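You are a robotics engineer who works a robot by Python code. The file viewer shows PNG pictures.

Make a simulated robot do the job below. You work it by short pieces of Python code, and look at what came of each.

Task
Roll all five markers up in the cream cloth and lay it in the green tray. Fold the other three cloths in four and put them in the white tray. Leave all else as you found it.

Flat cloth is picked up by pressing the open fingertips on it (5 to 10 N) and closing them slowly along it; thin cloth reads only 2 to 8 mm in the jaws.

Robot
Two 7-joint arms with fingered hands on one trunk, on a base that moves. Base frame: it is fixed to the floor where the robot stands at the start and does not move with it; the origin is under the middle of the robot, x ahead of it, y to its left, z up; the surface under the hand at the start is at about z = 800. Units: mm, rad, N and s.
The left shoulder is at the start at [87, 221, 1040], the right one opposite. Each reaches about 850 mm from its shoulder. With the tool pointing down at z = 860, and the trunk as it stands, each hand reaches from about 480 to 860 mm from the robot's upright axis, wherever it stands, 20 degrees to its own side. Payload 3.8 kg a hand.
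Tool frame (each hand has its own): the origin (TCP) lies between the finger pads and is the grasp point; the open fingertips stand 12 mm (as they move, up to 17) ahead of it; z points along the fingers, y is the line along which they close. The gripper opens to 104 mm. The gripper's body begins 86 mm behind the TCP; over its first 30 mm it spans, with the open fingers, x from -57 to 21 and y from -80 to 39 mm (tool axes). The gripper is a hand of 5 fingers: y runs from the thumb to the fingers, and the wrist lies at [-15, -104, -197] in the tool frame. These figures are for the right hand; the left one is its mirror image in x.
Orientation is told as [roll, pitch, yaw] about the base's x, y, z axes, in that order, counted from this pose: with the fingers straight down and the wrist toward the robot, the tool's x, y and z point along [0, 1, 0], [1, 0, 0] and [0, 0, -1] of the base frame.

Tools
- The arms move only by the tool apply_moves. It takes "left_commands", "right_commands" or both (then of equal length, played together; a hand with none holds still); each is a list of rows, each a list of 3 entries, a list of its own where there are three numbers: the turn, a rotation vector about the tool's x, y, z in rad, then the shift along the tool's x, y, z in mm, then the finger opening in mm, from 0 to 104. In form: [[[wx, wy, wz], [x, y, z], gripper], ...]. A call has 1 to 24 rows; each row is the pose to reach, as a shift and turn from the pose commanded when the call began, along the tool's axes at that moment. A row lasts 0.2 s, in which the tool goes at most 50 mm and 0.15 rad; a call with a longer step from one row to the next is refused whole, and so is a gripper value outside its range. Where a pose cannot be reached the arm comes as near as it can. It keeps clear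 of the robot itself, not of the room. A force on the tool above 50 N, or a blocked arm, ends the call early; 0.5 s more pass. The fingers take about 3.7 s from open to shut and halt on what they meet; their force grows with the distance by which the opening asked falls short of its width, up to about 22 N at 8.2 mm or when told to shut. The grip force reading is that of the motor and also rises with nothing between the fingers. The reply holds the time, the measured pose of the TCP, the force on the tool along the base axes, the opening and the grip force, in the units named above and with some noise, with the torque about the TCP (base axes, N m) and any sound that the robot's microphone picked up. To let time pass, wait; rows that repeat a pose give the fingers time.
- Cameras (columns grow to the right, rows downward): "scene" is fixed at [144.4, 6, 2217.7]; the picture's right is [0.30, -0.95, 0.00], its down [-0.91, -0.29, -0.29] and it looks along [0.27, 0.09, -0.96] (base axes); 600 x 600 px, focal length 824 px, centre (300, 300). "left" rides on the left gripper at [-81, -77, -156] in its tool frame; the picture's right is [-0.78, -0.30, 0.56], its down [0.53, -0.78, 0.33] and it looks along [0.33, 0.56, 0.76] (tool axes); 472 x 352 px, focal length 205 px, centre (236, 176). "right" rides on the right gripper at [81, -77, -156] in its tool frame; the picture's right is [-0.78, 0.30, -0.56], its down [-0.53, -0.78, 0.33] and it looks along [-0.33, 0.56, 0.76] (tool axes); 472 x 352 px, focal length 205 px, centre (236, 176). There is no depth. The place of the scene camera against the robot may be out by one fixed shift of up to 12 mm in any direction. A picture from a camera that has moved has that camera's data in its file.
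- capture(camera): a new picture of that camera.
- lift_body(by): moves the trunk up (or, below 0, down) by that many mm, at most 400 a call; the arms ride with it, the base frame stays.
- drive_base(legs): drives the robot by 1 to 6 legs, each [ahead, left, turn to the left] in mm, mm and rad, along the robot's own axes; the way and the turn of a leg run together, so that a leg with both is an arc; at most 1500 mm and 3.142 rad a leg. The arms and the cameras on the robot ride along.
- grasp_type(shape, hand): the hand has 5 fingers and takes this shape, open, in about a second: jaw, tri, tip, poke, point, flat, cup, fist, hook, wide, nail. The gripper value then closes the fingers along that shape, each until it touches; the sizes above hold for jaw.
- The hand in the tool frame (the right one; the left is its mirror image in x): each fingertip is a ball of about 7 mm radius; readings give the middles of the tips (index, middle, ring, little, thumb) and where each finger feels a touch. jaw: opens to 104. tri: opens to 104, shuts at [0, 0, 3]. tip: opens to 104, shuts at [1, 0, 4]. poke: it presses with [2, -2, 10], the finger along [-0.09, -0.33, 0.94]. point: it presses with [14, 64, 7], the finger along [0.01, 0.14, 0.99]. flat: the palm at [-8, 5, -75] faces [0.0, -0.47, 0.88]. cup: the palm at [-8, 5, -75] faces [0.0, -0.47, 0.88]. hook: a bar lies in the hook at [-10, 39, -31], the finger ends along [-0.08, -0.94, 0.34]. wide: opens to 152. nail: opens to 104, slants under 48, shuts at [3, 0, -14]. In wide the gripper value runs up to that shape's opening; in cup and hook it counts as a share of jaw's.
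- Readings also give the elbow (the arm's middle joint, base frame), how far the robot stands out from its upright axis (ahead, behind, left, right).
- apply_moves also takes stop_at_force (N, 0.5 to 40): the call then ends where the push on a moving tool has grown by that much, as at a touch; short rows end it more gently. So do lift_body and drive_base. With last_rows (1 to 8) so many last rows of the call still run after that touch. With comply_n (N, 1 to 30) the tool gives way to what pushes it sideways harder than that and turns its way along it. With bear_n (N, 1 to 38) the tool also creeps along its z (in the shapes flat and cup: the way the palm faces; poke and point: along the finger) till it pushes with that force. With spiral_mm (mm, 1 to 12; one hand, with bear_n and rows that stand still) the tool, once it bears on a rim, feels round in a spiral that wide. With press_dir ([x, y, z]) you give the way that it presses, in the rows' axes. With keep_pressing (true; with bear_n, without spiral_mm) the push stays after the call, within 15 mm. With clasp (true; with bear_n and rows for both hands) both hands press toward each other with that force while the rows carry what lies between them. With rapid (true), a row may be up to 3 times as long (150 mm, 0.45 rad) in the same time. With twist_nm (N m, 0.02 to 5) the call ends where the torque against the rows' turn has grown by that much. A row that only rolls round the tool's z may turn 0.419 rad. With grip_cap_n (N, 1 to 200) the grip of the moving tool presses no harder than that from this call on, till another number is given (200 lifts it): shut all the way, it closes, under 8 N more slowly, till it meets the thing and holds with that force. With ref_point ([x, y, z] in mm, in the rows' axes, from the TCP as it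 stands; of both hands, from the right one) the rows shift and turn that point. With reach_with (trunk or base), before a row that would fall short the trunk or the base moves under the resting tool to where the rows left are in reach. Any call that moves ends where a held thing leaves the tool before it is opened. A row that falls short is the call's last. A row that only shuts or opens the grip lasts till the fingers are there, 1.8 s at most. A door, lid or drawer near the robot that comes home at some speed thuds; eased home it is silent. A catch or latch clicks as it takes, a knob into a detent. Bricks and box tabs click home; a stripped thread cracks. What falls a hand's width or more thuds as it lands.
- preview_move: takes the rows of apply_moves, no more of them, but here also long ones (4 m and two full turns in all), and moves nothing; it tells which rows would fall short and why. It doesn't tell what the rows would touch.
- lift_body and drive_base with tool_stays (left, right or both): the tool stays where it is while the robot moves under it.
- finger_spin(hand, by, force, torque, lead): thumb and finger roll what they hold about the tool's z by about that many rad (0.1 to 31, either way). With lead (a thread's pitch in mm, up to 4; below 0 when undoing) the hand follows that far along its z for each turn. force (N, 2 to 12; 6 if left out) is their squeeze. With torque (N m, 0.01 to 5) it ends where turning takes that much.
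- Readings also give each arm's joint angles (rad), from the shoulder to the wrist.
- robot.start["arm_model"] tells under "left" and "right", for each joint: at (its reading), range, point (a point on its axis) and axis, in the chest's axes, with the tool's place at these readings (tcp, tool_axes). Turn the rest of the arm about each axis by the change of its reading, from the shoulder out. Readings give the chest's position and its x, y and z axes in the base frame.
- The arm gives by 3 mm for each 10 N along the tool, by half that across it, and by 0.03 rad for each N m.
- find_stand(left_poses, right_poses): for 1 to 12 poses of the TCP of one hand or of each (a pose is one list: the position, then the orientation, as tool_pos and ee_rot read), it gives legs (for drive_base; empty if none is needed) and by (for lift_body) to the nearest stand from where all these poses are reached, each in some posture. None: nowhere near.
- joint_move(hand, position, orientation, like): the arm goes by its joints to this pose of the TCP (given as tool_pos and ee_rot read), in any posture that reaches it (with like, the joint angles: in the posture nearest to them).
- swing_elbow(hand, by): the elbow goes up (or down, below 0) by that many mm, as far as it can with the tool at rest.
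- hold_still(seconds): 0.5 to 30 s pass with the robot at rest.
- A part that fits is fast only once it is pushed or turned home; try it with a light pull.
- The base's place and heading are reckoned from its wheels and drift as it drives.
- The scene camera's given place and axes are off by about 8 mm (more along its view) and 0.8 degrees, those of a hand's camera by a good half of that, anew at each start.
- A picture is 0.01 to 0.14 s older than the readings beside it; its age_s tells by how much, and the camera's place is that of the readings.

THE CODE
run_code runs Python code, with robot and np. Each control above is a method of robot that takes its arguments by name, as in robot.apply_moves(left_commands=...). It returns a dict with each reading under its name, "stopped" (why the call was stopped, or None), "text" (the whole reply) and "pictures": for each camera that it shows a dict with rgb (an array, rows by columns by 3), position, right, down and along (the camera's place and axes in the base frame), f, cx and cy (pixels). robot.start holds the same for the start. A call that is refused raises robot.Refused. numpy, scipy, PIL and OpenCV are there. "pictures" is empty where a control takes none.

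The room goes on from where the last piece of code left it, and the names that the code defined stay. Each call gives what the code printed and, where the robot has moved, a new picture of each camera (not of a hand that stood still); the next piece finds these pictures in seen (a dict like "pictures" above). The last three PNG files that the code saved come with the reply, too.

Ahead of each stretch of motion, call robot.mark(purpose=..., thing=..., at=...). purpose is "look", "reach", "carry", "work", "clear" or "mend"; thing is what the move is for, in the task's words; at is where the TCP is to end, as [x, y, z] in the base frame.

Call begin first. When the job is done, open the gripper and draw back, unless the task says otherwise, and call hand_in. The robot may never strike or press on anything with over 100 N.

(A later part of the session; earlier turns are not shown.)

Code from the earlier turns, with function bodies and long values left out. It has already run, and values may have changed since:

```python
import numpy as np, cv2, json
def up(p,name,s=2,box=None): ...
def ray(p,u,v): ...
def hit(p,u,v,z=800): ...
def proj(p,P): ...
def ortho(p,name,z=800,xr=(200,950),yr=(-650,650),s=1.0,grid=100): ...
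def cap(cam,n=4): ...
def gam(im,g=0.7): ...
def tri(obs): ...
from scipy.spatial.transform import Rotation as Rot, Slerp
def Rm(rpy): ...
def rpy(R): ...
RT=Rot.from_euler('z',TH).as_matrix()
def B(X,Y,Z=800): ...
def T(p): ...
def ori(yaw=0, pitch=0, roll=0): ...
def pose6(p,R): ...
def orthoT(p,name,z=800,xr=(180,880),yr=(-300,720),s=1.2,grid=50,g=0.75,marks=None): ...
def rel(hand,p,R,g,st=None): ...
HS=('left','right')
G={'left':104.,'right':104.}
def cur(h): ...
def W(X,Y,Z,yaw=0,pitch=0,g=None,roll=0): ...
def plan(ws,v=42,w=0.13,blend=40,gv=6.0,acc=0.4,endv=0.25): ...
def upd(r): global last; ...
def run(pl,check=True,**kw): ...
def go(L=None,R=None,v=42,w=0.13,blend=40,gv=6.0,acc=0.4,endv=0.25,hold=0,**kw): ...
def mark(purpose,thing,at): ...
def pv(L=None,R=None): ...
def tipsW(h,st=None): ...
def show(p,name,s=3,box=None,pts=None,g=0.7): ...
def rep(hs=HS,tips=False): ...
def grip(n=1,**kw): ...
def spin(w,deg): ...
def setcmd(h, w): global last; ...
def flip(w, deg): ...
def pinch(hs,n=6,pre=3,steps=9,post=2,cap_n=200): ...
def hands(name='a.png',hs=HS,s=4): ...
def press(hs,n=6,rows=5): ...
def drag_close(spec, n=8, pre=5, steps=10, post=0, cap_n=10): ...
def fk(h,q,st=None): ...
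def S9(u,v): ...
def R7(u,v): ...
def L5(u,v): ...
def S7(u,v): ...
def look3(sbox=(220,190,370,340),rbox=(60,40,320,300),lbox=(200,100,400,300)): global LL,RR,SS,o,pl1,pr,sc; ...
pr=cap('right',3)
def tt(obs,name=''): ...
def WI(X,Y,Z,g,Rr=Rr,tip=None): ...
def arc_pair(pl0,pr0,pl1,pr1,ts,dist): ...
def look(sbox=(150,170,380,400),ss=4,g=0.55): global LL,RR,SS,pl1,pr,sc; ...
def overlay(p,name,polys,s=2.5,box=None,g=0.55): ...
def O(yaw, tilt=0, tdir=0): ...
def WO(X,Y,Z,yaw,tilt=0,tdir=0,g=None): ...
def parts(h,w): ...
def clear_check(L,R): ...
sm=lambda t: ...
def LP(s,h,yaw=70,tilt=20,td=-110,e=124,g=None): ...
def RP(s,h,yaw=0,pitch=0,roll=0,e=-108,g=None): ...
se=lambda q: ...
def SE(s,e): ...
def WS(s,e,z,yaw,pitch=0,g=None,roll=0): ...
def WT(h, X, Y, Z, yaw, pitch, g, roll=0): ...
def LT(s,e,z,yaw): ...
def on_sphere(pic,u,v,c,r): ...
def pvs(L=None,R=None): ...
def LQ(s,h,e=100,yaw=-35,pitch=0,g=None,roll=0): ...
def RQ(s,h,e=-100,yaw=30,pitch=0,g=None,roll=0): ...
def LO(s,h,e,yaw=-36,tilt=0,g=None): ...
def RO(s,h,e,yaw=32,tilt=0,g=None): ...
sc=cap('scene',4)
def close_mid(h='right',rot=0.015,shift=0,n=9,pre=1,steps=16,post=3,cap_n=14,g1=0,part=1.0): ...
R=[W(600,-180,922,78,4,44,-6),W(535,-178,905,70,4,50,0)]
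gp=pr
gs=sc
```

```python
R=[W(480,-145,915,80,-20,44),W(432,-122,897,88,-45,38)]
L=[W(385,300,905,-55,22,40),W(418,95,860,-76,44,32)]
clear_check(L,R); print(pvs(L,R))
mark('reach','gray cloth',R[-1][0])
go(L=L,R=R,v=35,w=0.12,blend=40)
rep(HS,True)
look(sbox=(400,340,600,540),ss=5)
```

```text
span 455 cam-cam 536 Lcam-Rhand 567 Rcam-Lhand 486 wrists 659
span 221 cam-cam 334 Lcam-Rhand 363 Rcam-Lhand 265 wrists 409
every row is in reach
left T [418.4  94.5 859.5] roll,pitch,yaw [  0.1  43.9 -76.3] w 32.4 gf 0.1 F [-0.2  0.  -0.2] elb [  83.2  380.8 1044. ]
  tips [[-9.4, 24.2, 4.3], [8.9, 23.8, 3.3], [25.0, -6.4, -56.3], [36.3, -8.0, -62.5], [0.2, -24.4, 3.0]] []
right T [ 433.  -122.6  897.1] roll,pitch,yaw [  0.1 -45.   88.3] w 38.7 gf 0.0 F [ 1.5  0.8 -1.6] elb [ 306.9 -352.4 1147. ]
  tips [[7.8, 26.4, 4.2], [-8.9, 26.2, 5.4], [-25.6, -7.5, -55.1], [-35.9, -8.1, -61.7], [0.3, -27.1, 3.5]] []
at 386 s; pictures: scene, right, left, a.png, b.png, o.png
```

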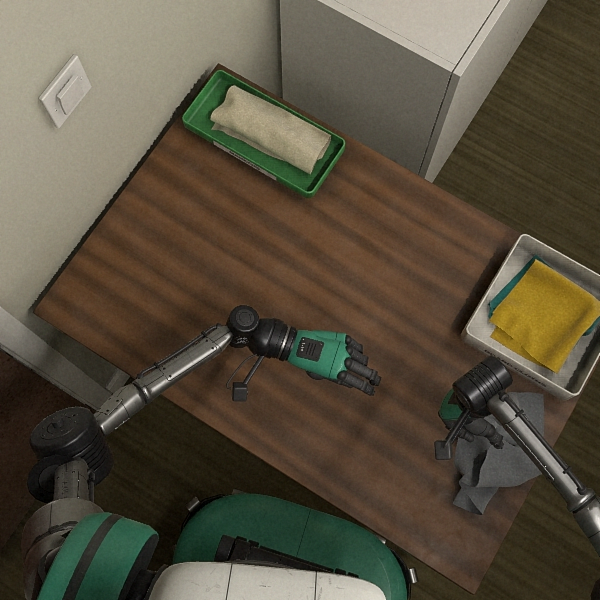

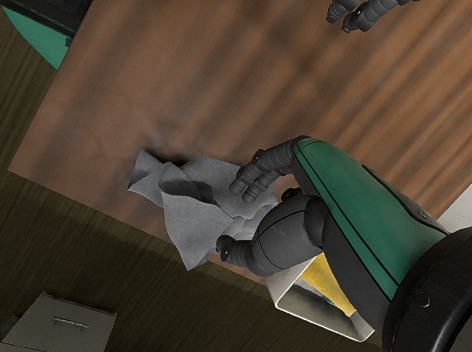

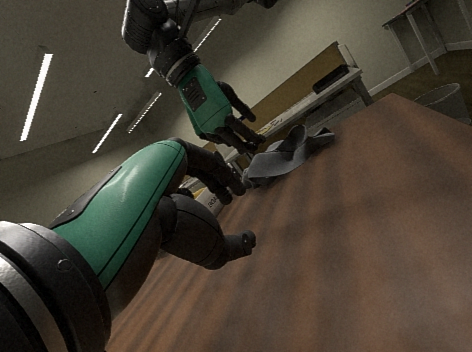

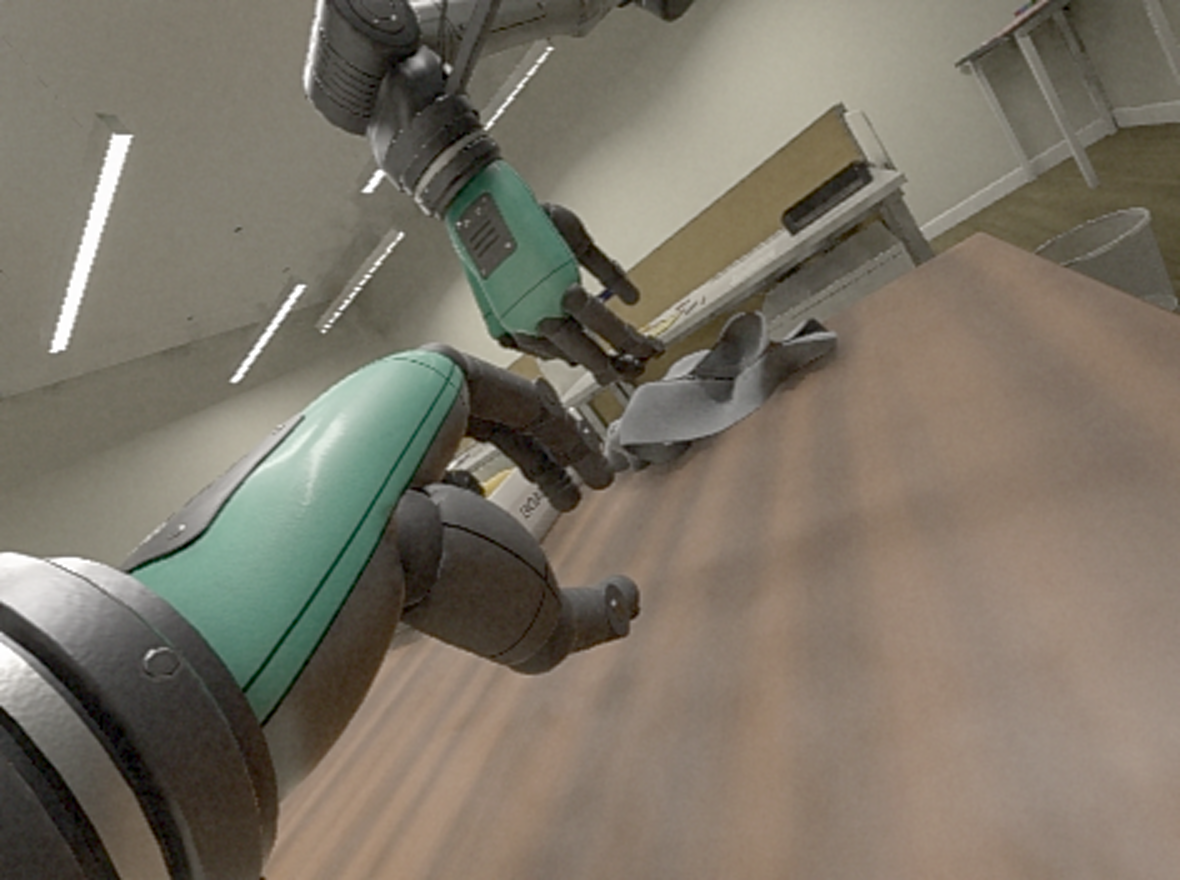

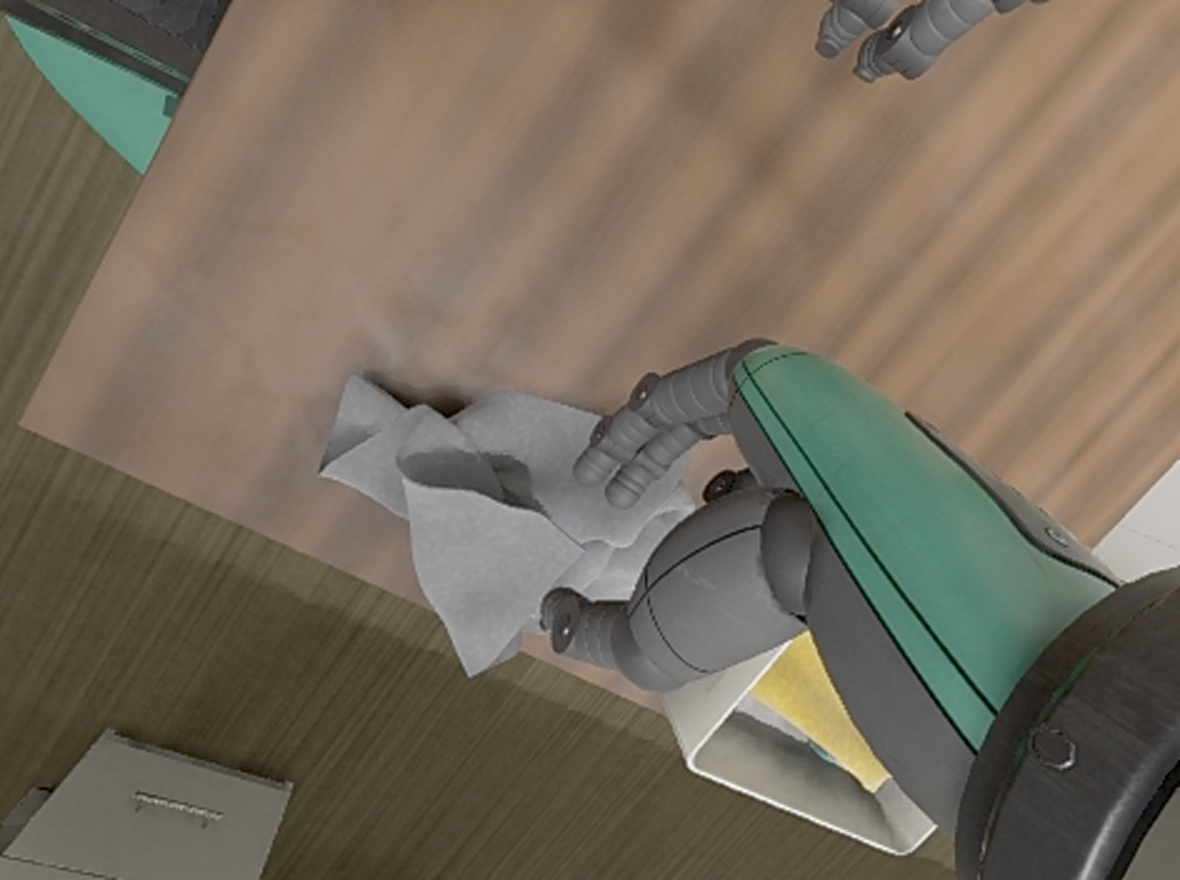

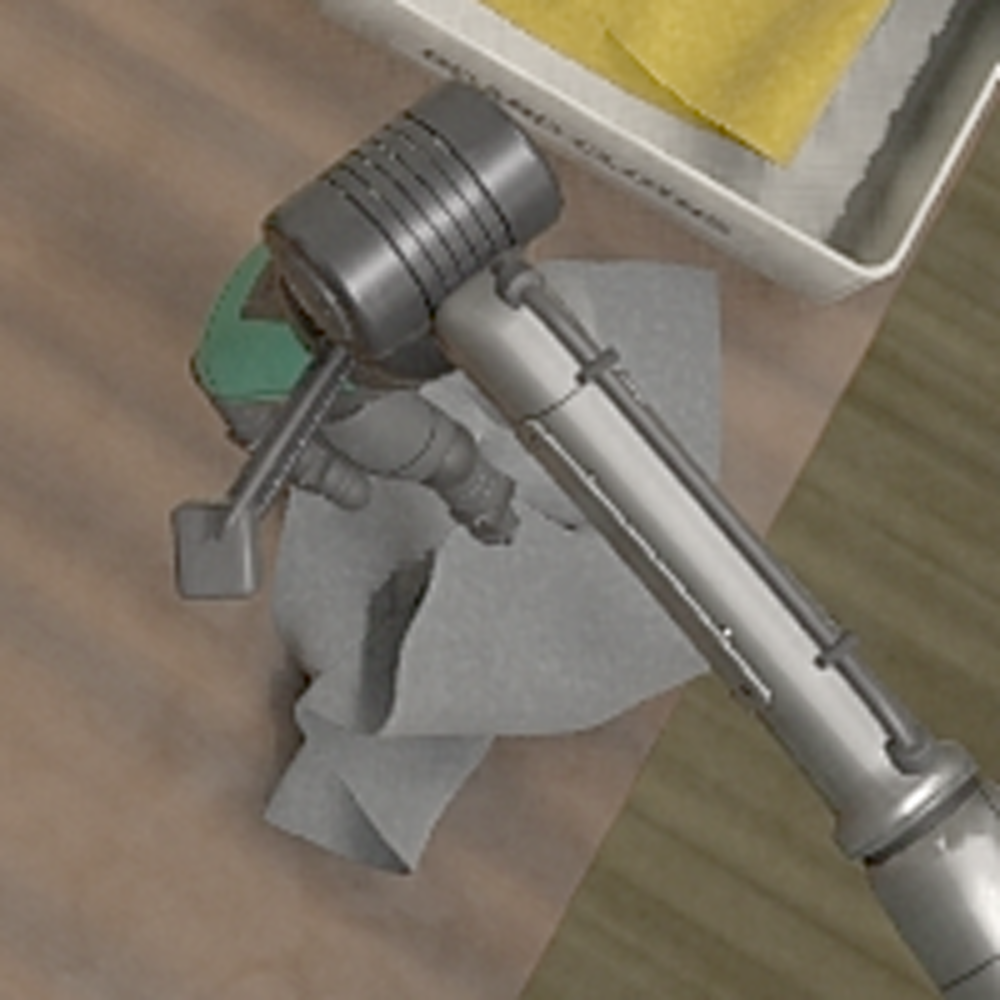

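```python
pl1=cap('left',8); pr=cap('right',6)
show(pl1,'a.png',10,(230,110,350,200),None,g=0.5); show(pr,'b.png',7,(120,135,290,280),None,g=0.6)
GR=lambda u,v:(gp,u/2.5,v/2.5); GS=lambda u,v:(gs,430+u/6,360+v/6)
tt([GR(337,460),RR(584,548)],'G2 right-right'); tt([GR(271,761),RR(470,678)],'right loop'); tt([GR(0,416),RR(403,478)],'near loop')
tt([GR(337,460),RR(584,548),GS(402,457)],'G2 all')
tt([GS(222,267),LL(619,445)],'G4 scene-left'); tt([GR(409,359),LL(619,445)],'G4 right-left')
```

```text
G2 right-right [ 454.2 -144.9  852.8] [array([ 2.1, -0.5]), array([-1.5, -0.4])]
right loop [ 455.6 -245.7  835.9] [array([ 1.6, -0.8]), array([-0.9, -0.1])]
near loop [ 367.1 -154.9  858. ] [array([ 5. , -0.2]), array([-2.4, -0.2])]
G2 all [ 456.  -143.5  851.3] [array([ 3.9, -0.9]), array([ 0.2, -1.3]), array([0.6, 2.3])]
G4 scene-left [484.  -72.7 842.7] [array([ 0. , -2.2]), array([ 1.8, -0.9])]
G4 right-left [482.4 -75.4 839.7] [array([ 5.8, -1.6]), array([ 4. , -0.7])]
at 386 s; pictures: a.png, b.png
```

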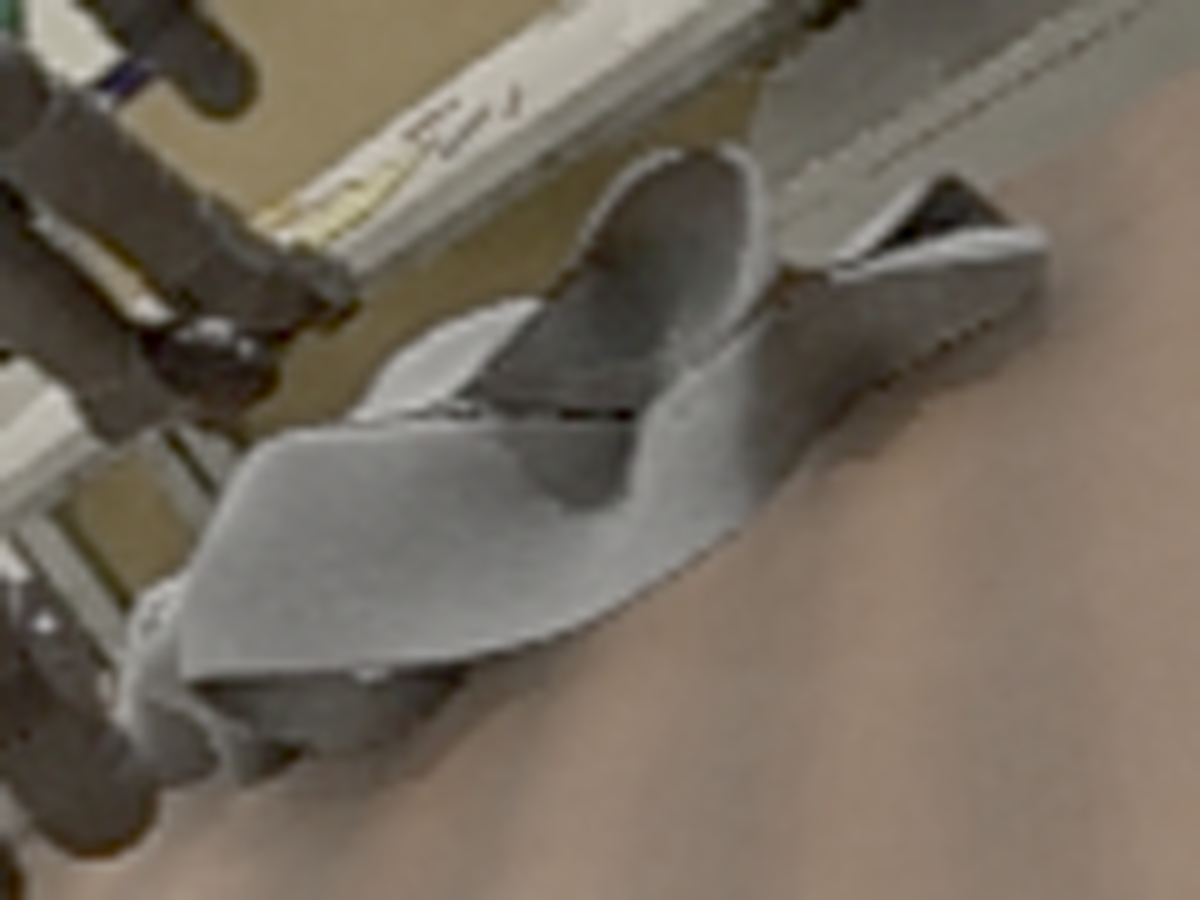

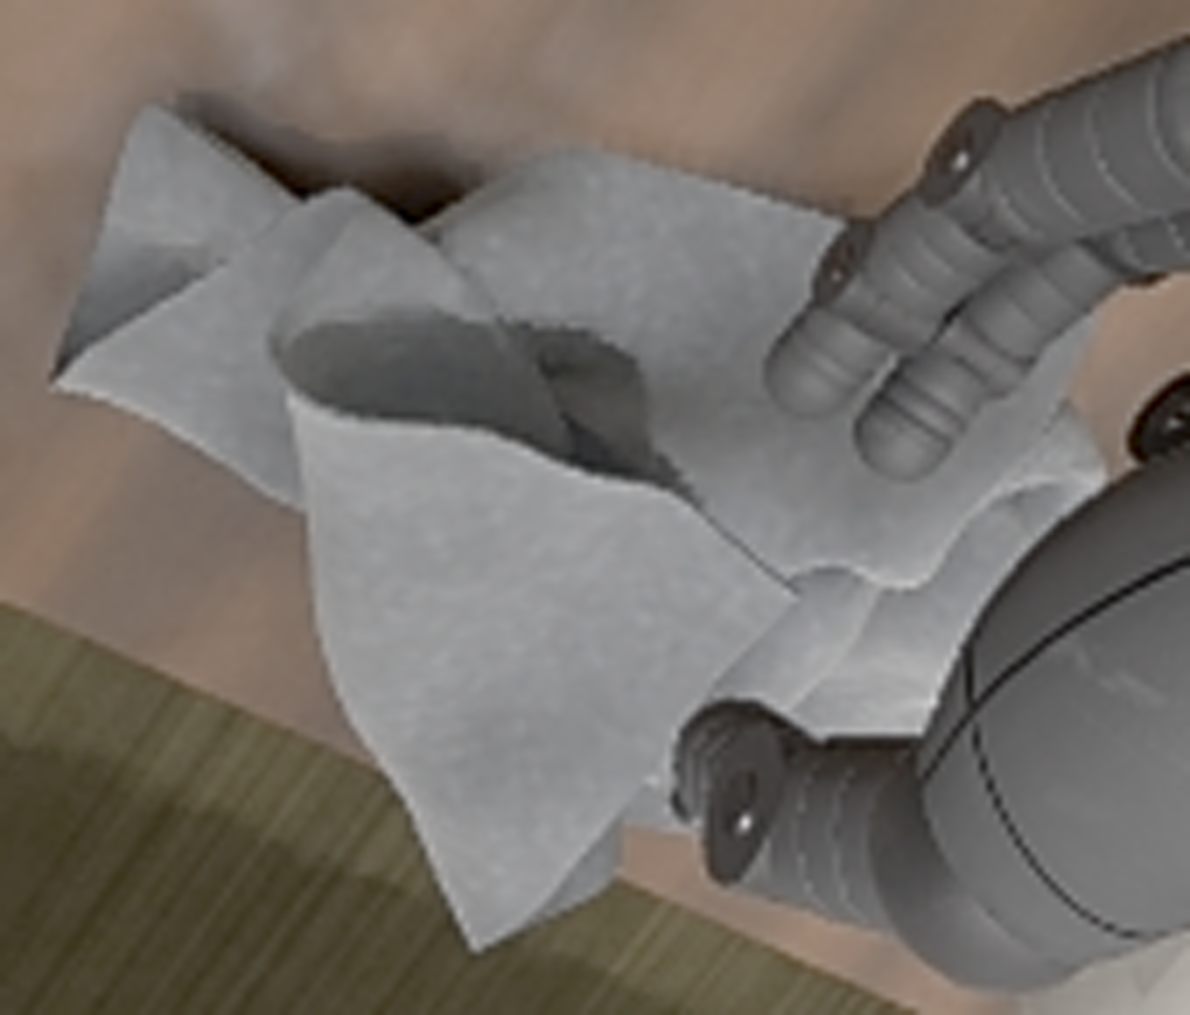

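```python
R7=lambda u,v:(pr,120+u/7,135+v/7); L10=lambda u,v:(pl1,230+u/10,110+v/10)
def onY(o_,Y):
    o,d=ray(*o_); o=T(o).astype(float); d=RT.T@d; return np.round(o+d*(Y-o[1])/d[1],1)
for o_ in (R7(800,595),R7(680,493),R7(580,470),R7(480,428),R7(380,420),R7(300,400)):
    print('edge from right cam',onY(o_,-146),onY(o_,-152))
for o_ in (L10(350,420),L10(460,400),L10(545,300),L10(600,210),L10(680,150)):
    print('edge from left cam',onY(o_,-146))
for o_ in (L10(350,425),L10(500,420),L10(635,415),L10(600,510)):
    print('lower layer from left cam',onY(o_,-140))
for o_ in (L10(185,680),L10(300,672),L10(450,660),L10(600,615)):
    print('G4 left edge',onY(o_,-76),onY(o_,-88),onY(o_,-100))
tp=tipsW('right'); show(pl1,'a.png',10,(230,110,350,200),tp[[0,1,4]],g=0.5); print([T(t) for t in tp[[0,1,4]]])
```

```text
edge from right cam [ 458.9 -146.   849.8] [ 466.7 -152.   834.1]
edge from right cam [ 435.8 -146.   834.8] [ 441.9 -152.   818. ]
edge from right cam [ 414.6 -146.   848.5] [ 419.1 -152.   832.7]
edge from right cam [ 396.2 -146.   853.5] [ 399.4 -152.   838.1]
edge from right cam [ 380.7 -146.   869.1] [ 382.7 -152.   854.9]
edge from right cam [ 369.5 -146.   876. ] [ 370.7 -152.   862.2]
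edge from left cam [ 463.2 -146.   853. ]
edge from left cam [ 442.1 -146.   844.6]
edge from left cam [ 417.1 -146.   852.2]
edge from left cam [ 399.3 -146.   860.8]
edge from left cam [ 381.9 -146.   862. ]
lower layer from left cam [ 461.2 -140.   853.2]
lower layer from left cam [ 435.7 -140.   838.3]
lower layer from left cam [ 413.9 -140.   825.6]
lower layer from left cam [ 430.  -140.   812.8]
G4 left edge [488.7 -76.  841.2] [496.  -88.  838.3] [ 503.3 -100.   835.3]
G4 left edge [469. -76. 832.] [475.5 -88.  828.6] [ 482.  -100.   825.3]
G4 left edge [444.5 -76.  820.8] [450.1 -88.  817. ] [ 455.6 -100.   813.2]
G4 left edge [418.2 -76.  815.3] [422.8 -88.  811.4] [ 427.3 -100.   807.4]
[array([ 425.6, -106.7,  875.5]), array([ 442.3, -108.2,  874.7]), array([ 432. , -144.2,  913.8])]
at 386 s; pictures: a.png
```

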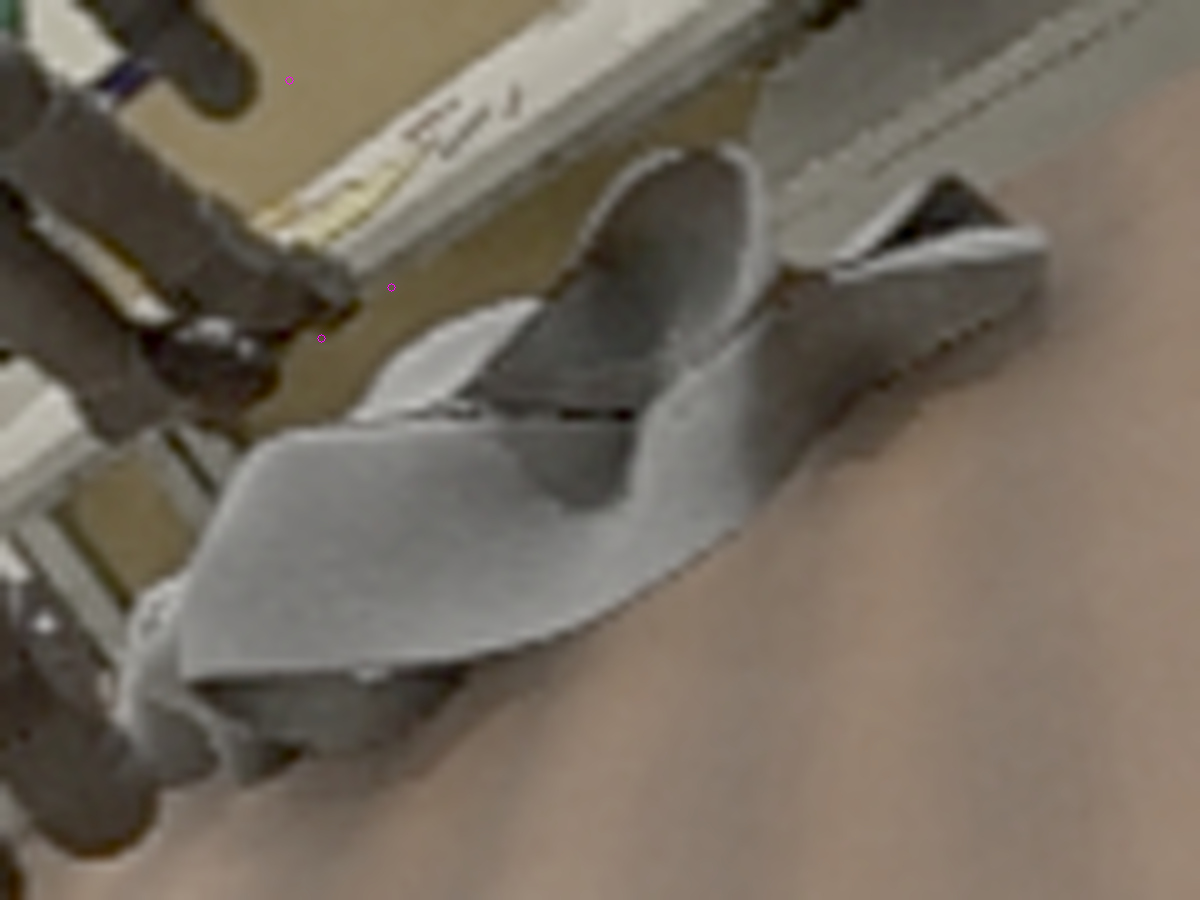

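```python
def WF(X,Y,Z,yaw,pitch,g):
    Rr=ori(yaw,pitch,0); return (B(X,Y,Z)-Rr@np.array([0,g/2+7,4.6]),Rr,g)
R=[WF(410,-118,852,88,-45,38),WF(407,-131,833,88,-45,38),WF(408,-163,834,88,-45,38),WF(426,-168,837,88,-45,38)]
print(pvs(R=R))
mark('reach','gray cloth',R[-1][0])
go(R=R,v=12,w=0.1,blend=8)
rep(('right',),True)
pl1=cap('left',6); pr=cap('right',4)
show(pl1,'a.png',10,(230,110,350,200),None,g=0.5); show(pr,'b.png',5,(100,110,320,310),None,g=0.6)
```

```text
every row is in reach
right T [ 424.8 -183.4  859.2] roll,pitch,yaw [  0.2 -45.   87.9] w 38.7 gf 0.0 F [ 1.1  0.8 -1.8] elb [ 277.6 -393.2 1150. ]
  tips [[7.8, 26.4, 4.2], [-8.9, 26.2, 5.4], [-25.6, -7.5, -55.1], [-35.9, -8.1, -61.7], [0.3, -27.1, 3.5]] []
at 389 s; pictures: scene, right, a.png, b.png
```

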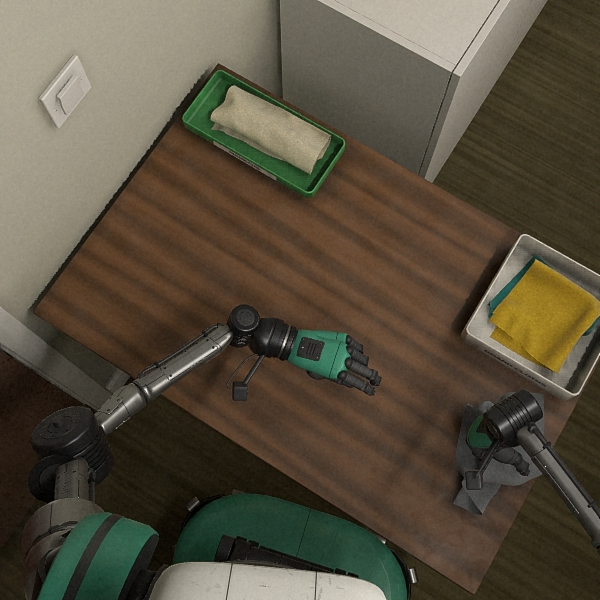

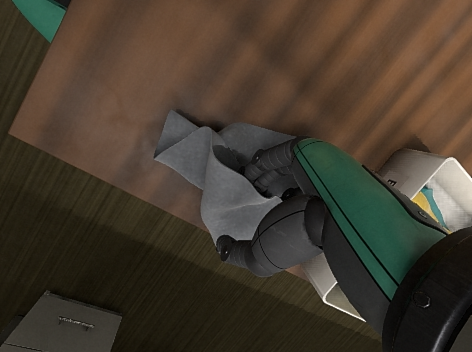

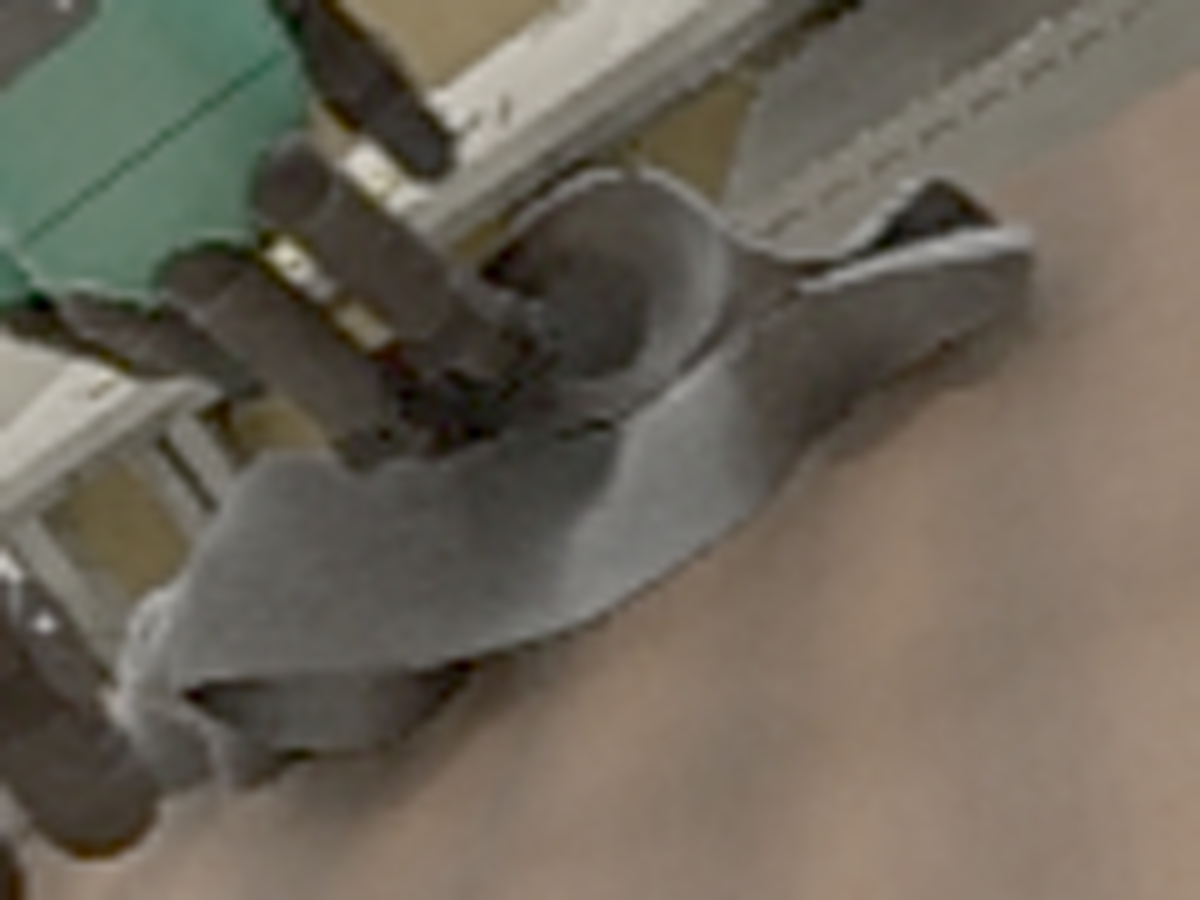

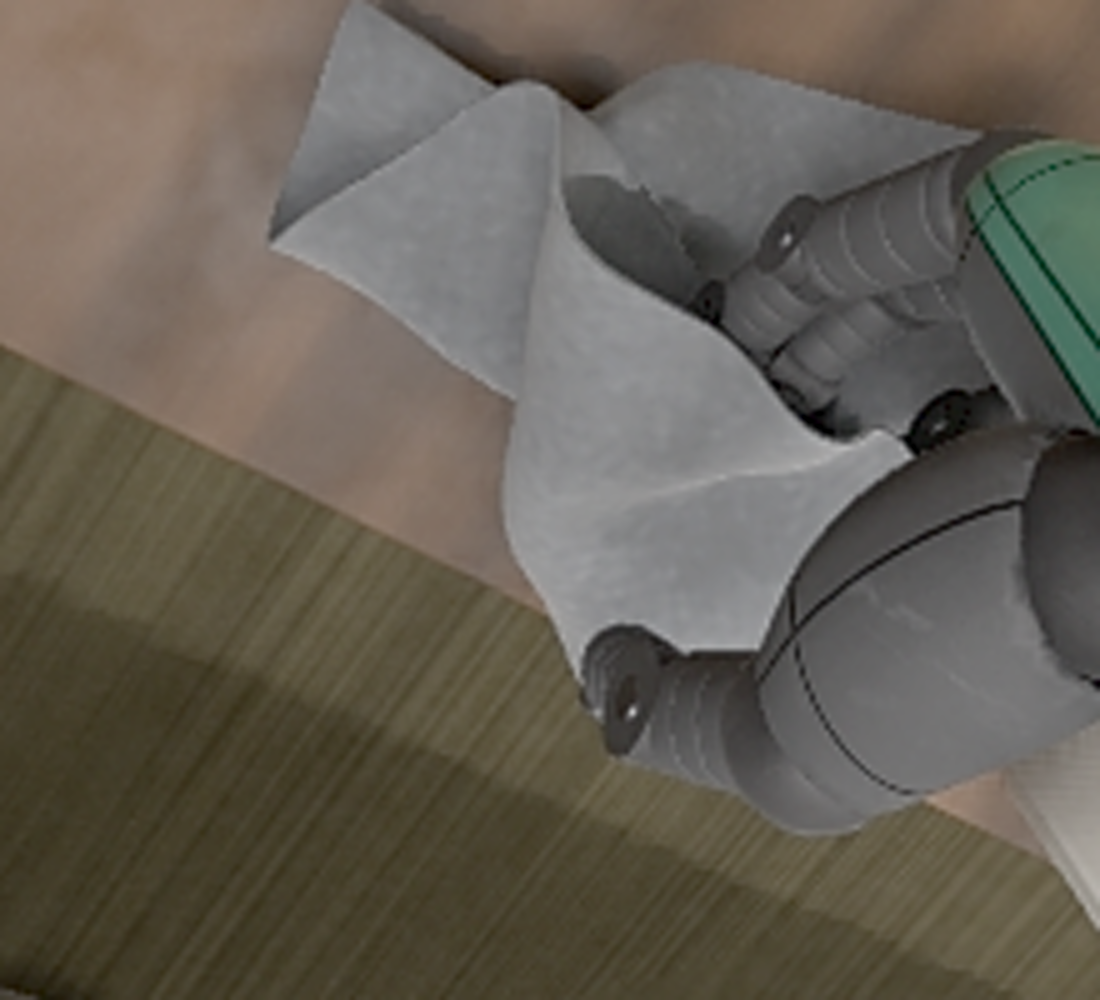

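```python
def close_to(h,p1,Rr=None,n=8,cap_n=12,hold=2):
    p0,R0_=cur(h); Rr=R0_ if Rr is None else Rr; g0=G[h]; rv=Rot.from_matrix(R0_.T@Rr).as_rotvec(); rows=[]
    for i in range(1,n+1):
        t=i/n; rows.append(rel(h,p0+(p1-p0)*t,R0_@Rot.from_rotvec(rv*t).as_matrix(),g0*(1-t)))
    rows+=[rows[-1]]*hold
    r=upd(robot.apply_moves(**{h+'_commands':rows},grip_cap_n=cap_n)); G[h]=0; return r
close_to('right',B(430,-175,851),n=7)
rep(('right',),True)
pl1=cap('left',6); pr=cap('right',4)
show(pl1,'a.png',10,(230,110,350,200),None,g=0.5); show(pr,'b.png',5,(100,110,320,310),None,g=0.6)
```

```text
right T [ 430.2 -174.9  850.6] roll,pitch,yaw [  0.2 -45.   87.9] w 0.0 gf 8.8 F [ 1.5  0.9 -1.1] elb [ 281.9 -383.6 1144. ]
  tips [[8.8, 2.4, 4.3], [-7.6, 3.1, 5.9], [-24.4, -7.3, -55.2], [-35.9, -8.1, -61.7], [-0.5, -9.3, 4.9]] []
at 392 s; pictures: scene, right, a.png, b.png
```

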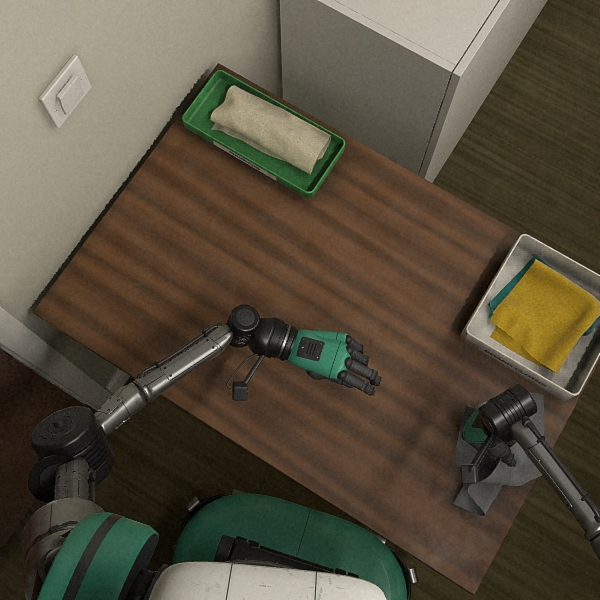

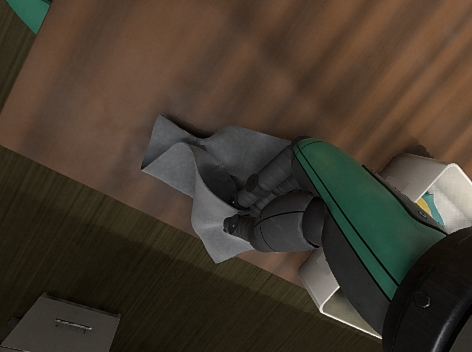

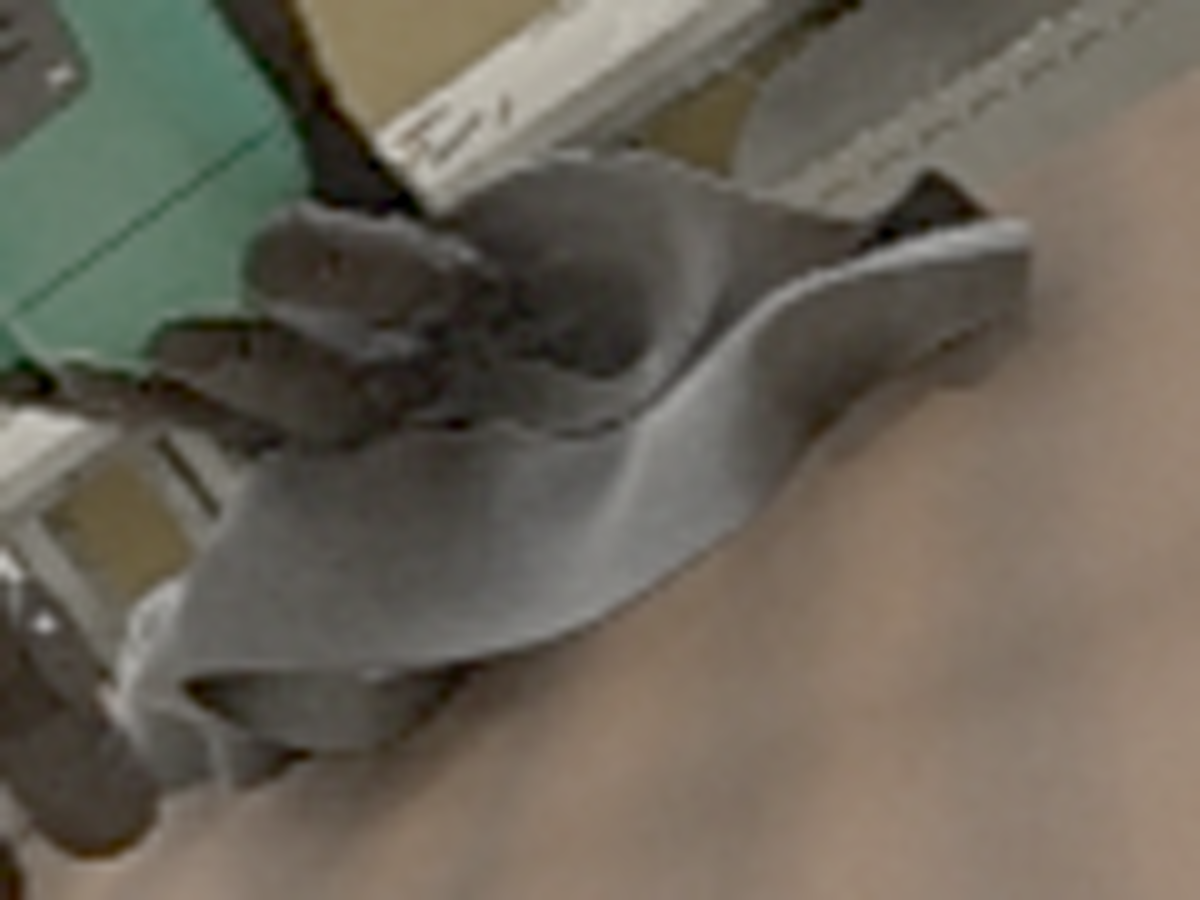

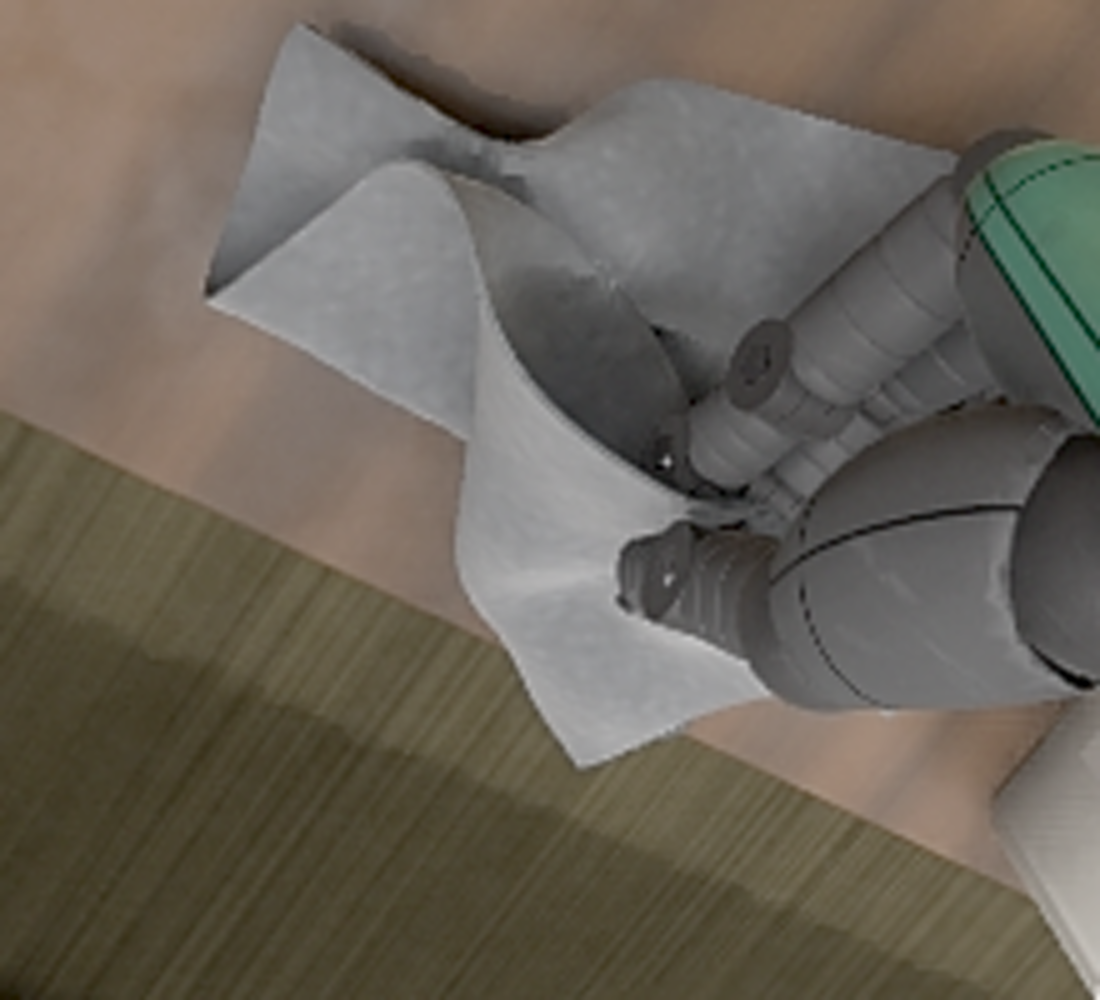

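```python
rep(['left','right'],True)
```

```text
left T [418.3  94.7 859.2] roll,pitch,yaw [  0.1  43.8 -76.3] w 32.4 gf 0.0 F [-0.2  0.  -0.4] elb [  83.2  380.8 1044. ]
  tips [[-9.4, 24.2, 4.3], [8.9, 23.8, 3.3], [25.0, -6.4, -56.3], [36.3, -8.0, -62.5], [0.2, -24.4, 3.0]] []
right T [ 430.2 -174.9  850.6] roll,pitch,yaw [  0.2 -45.   87.9] w 0.0 gf 8.8 F [ 1.5  0.9 -1.1] elb [ 281.9 -383.6 1144. ]
  tips [[8.8, 2.4, 4.3], [-7.6, 3.1, 5.9], [-24.4, -7.3, -55.2], [-35.9, -8.1, -61.7], [-0.5, -9.3, 4.9]] []
at 392 s; pictures: none, as the robot has not moved
```

```python
look(sbox=(230,200,480,450),ss=4)
print(sc['position'], T(np.array(sc['position'])))
```

```text
[ 144.4    6.  2217.7] [ 138.3   42.  2217.7]
at 392 s; pictures: a.png, b.png, o.png
```

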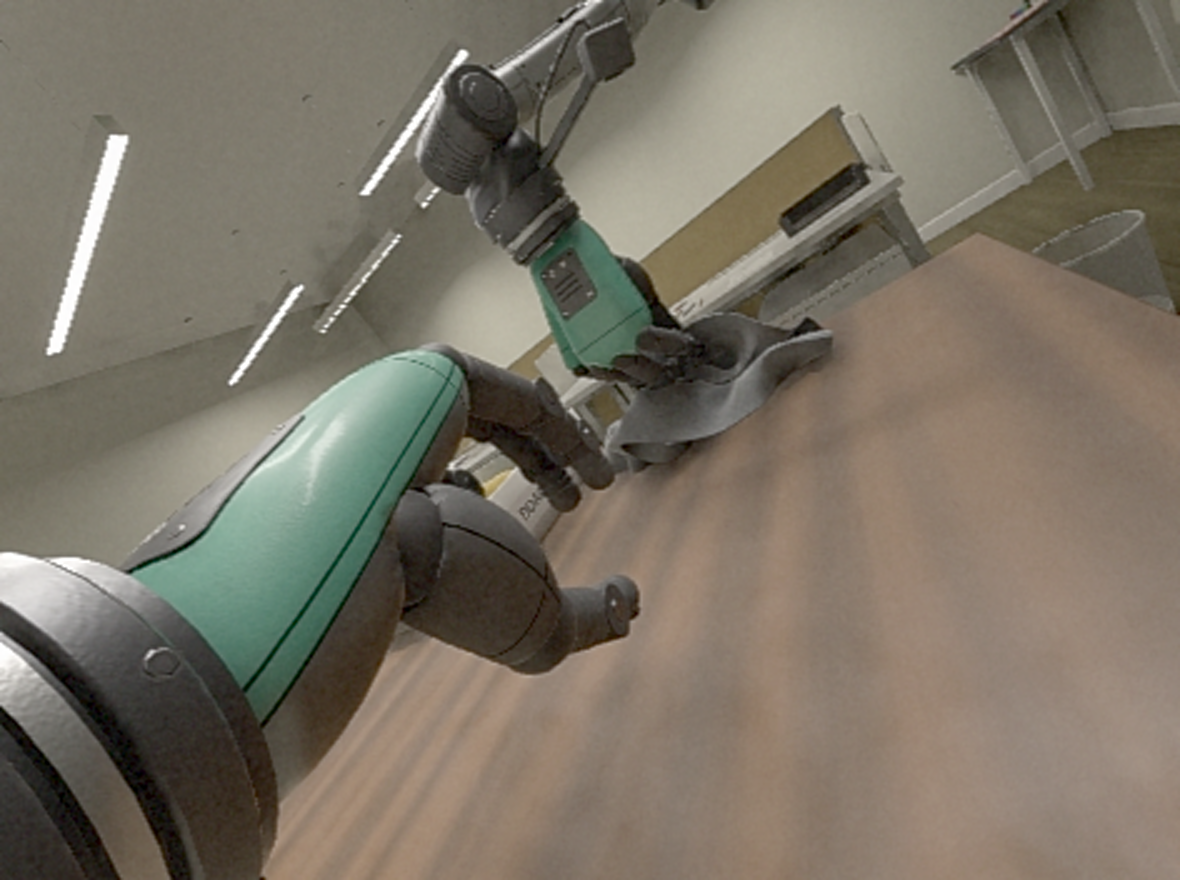

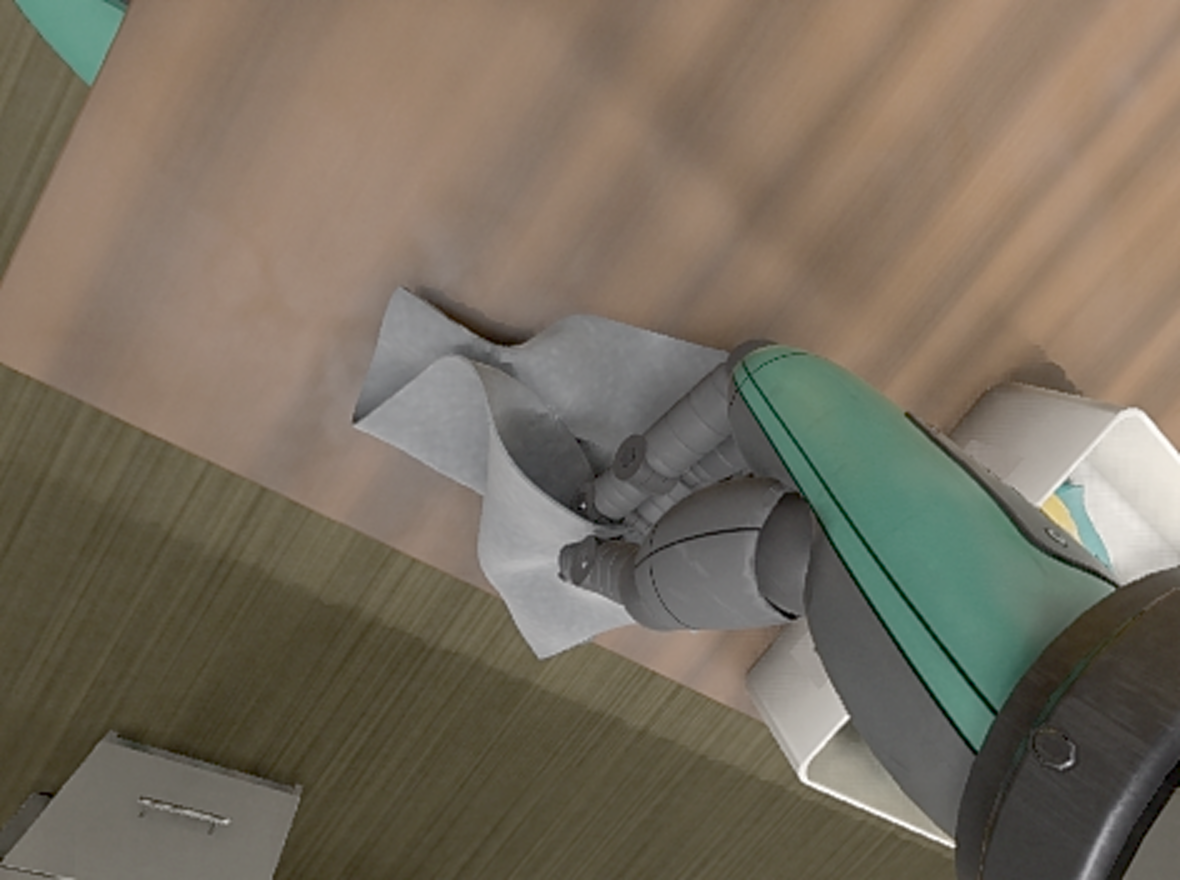

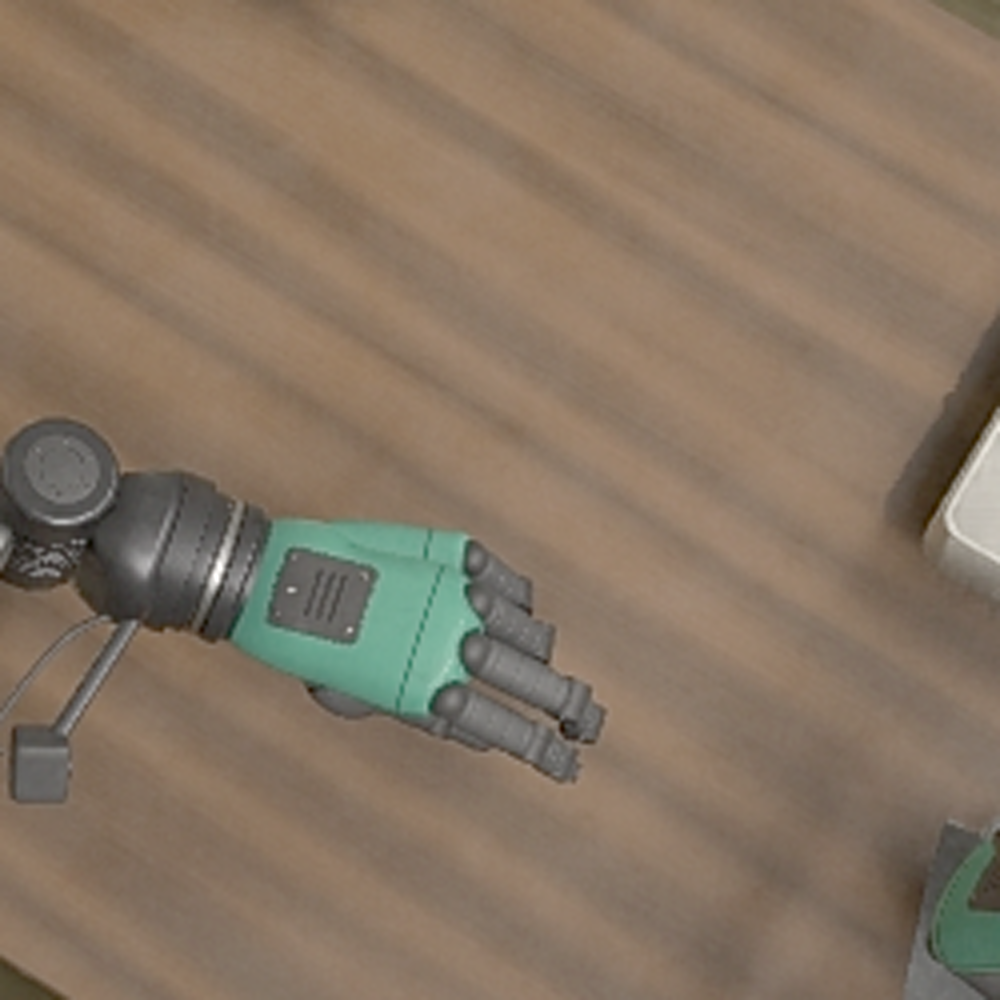

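```python
orthoT(sc,'o.png',z=805,xr=(200,850),yr=(-330,420),s=1.4)
show(pr,'b.png',6,(120,100,290,280),None,g=0.7)
show(pl1,'a.png',8,(220,100,350,210),None,g=0.6)
```

```text
at 392 s; pictures: o.png, b.png, a.png
```

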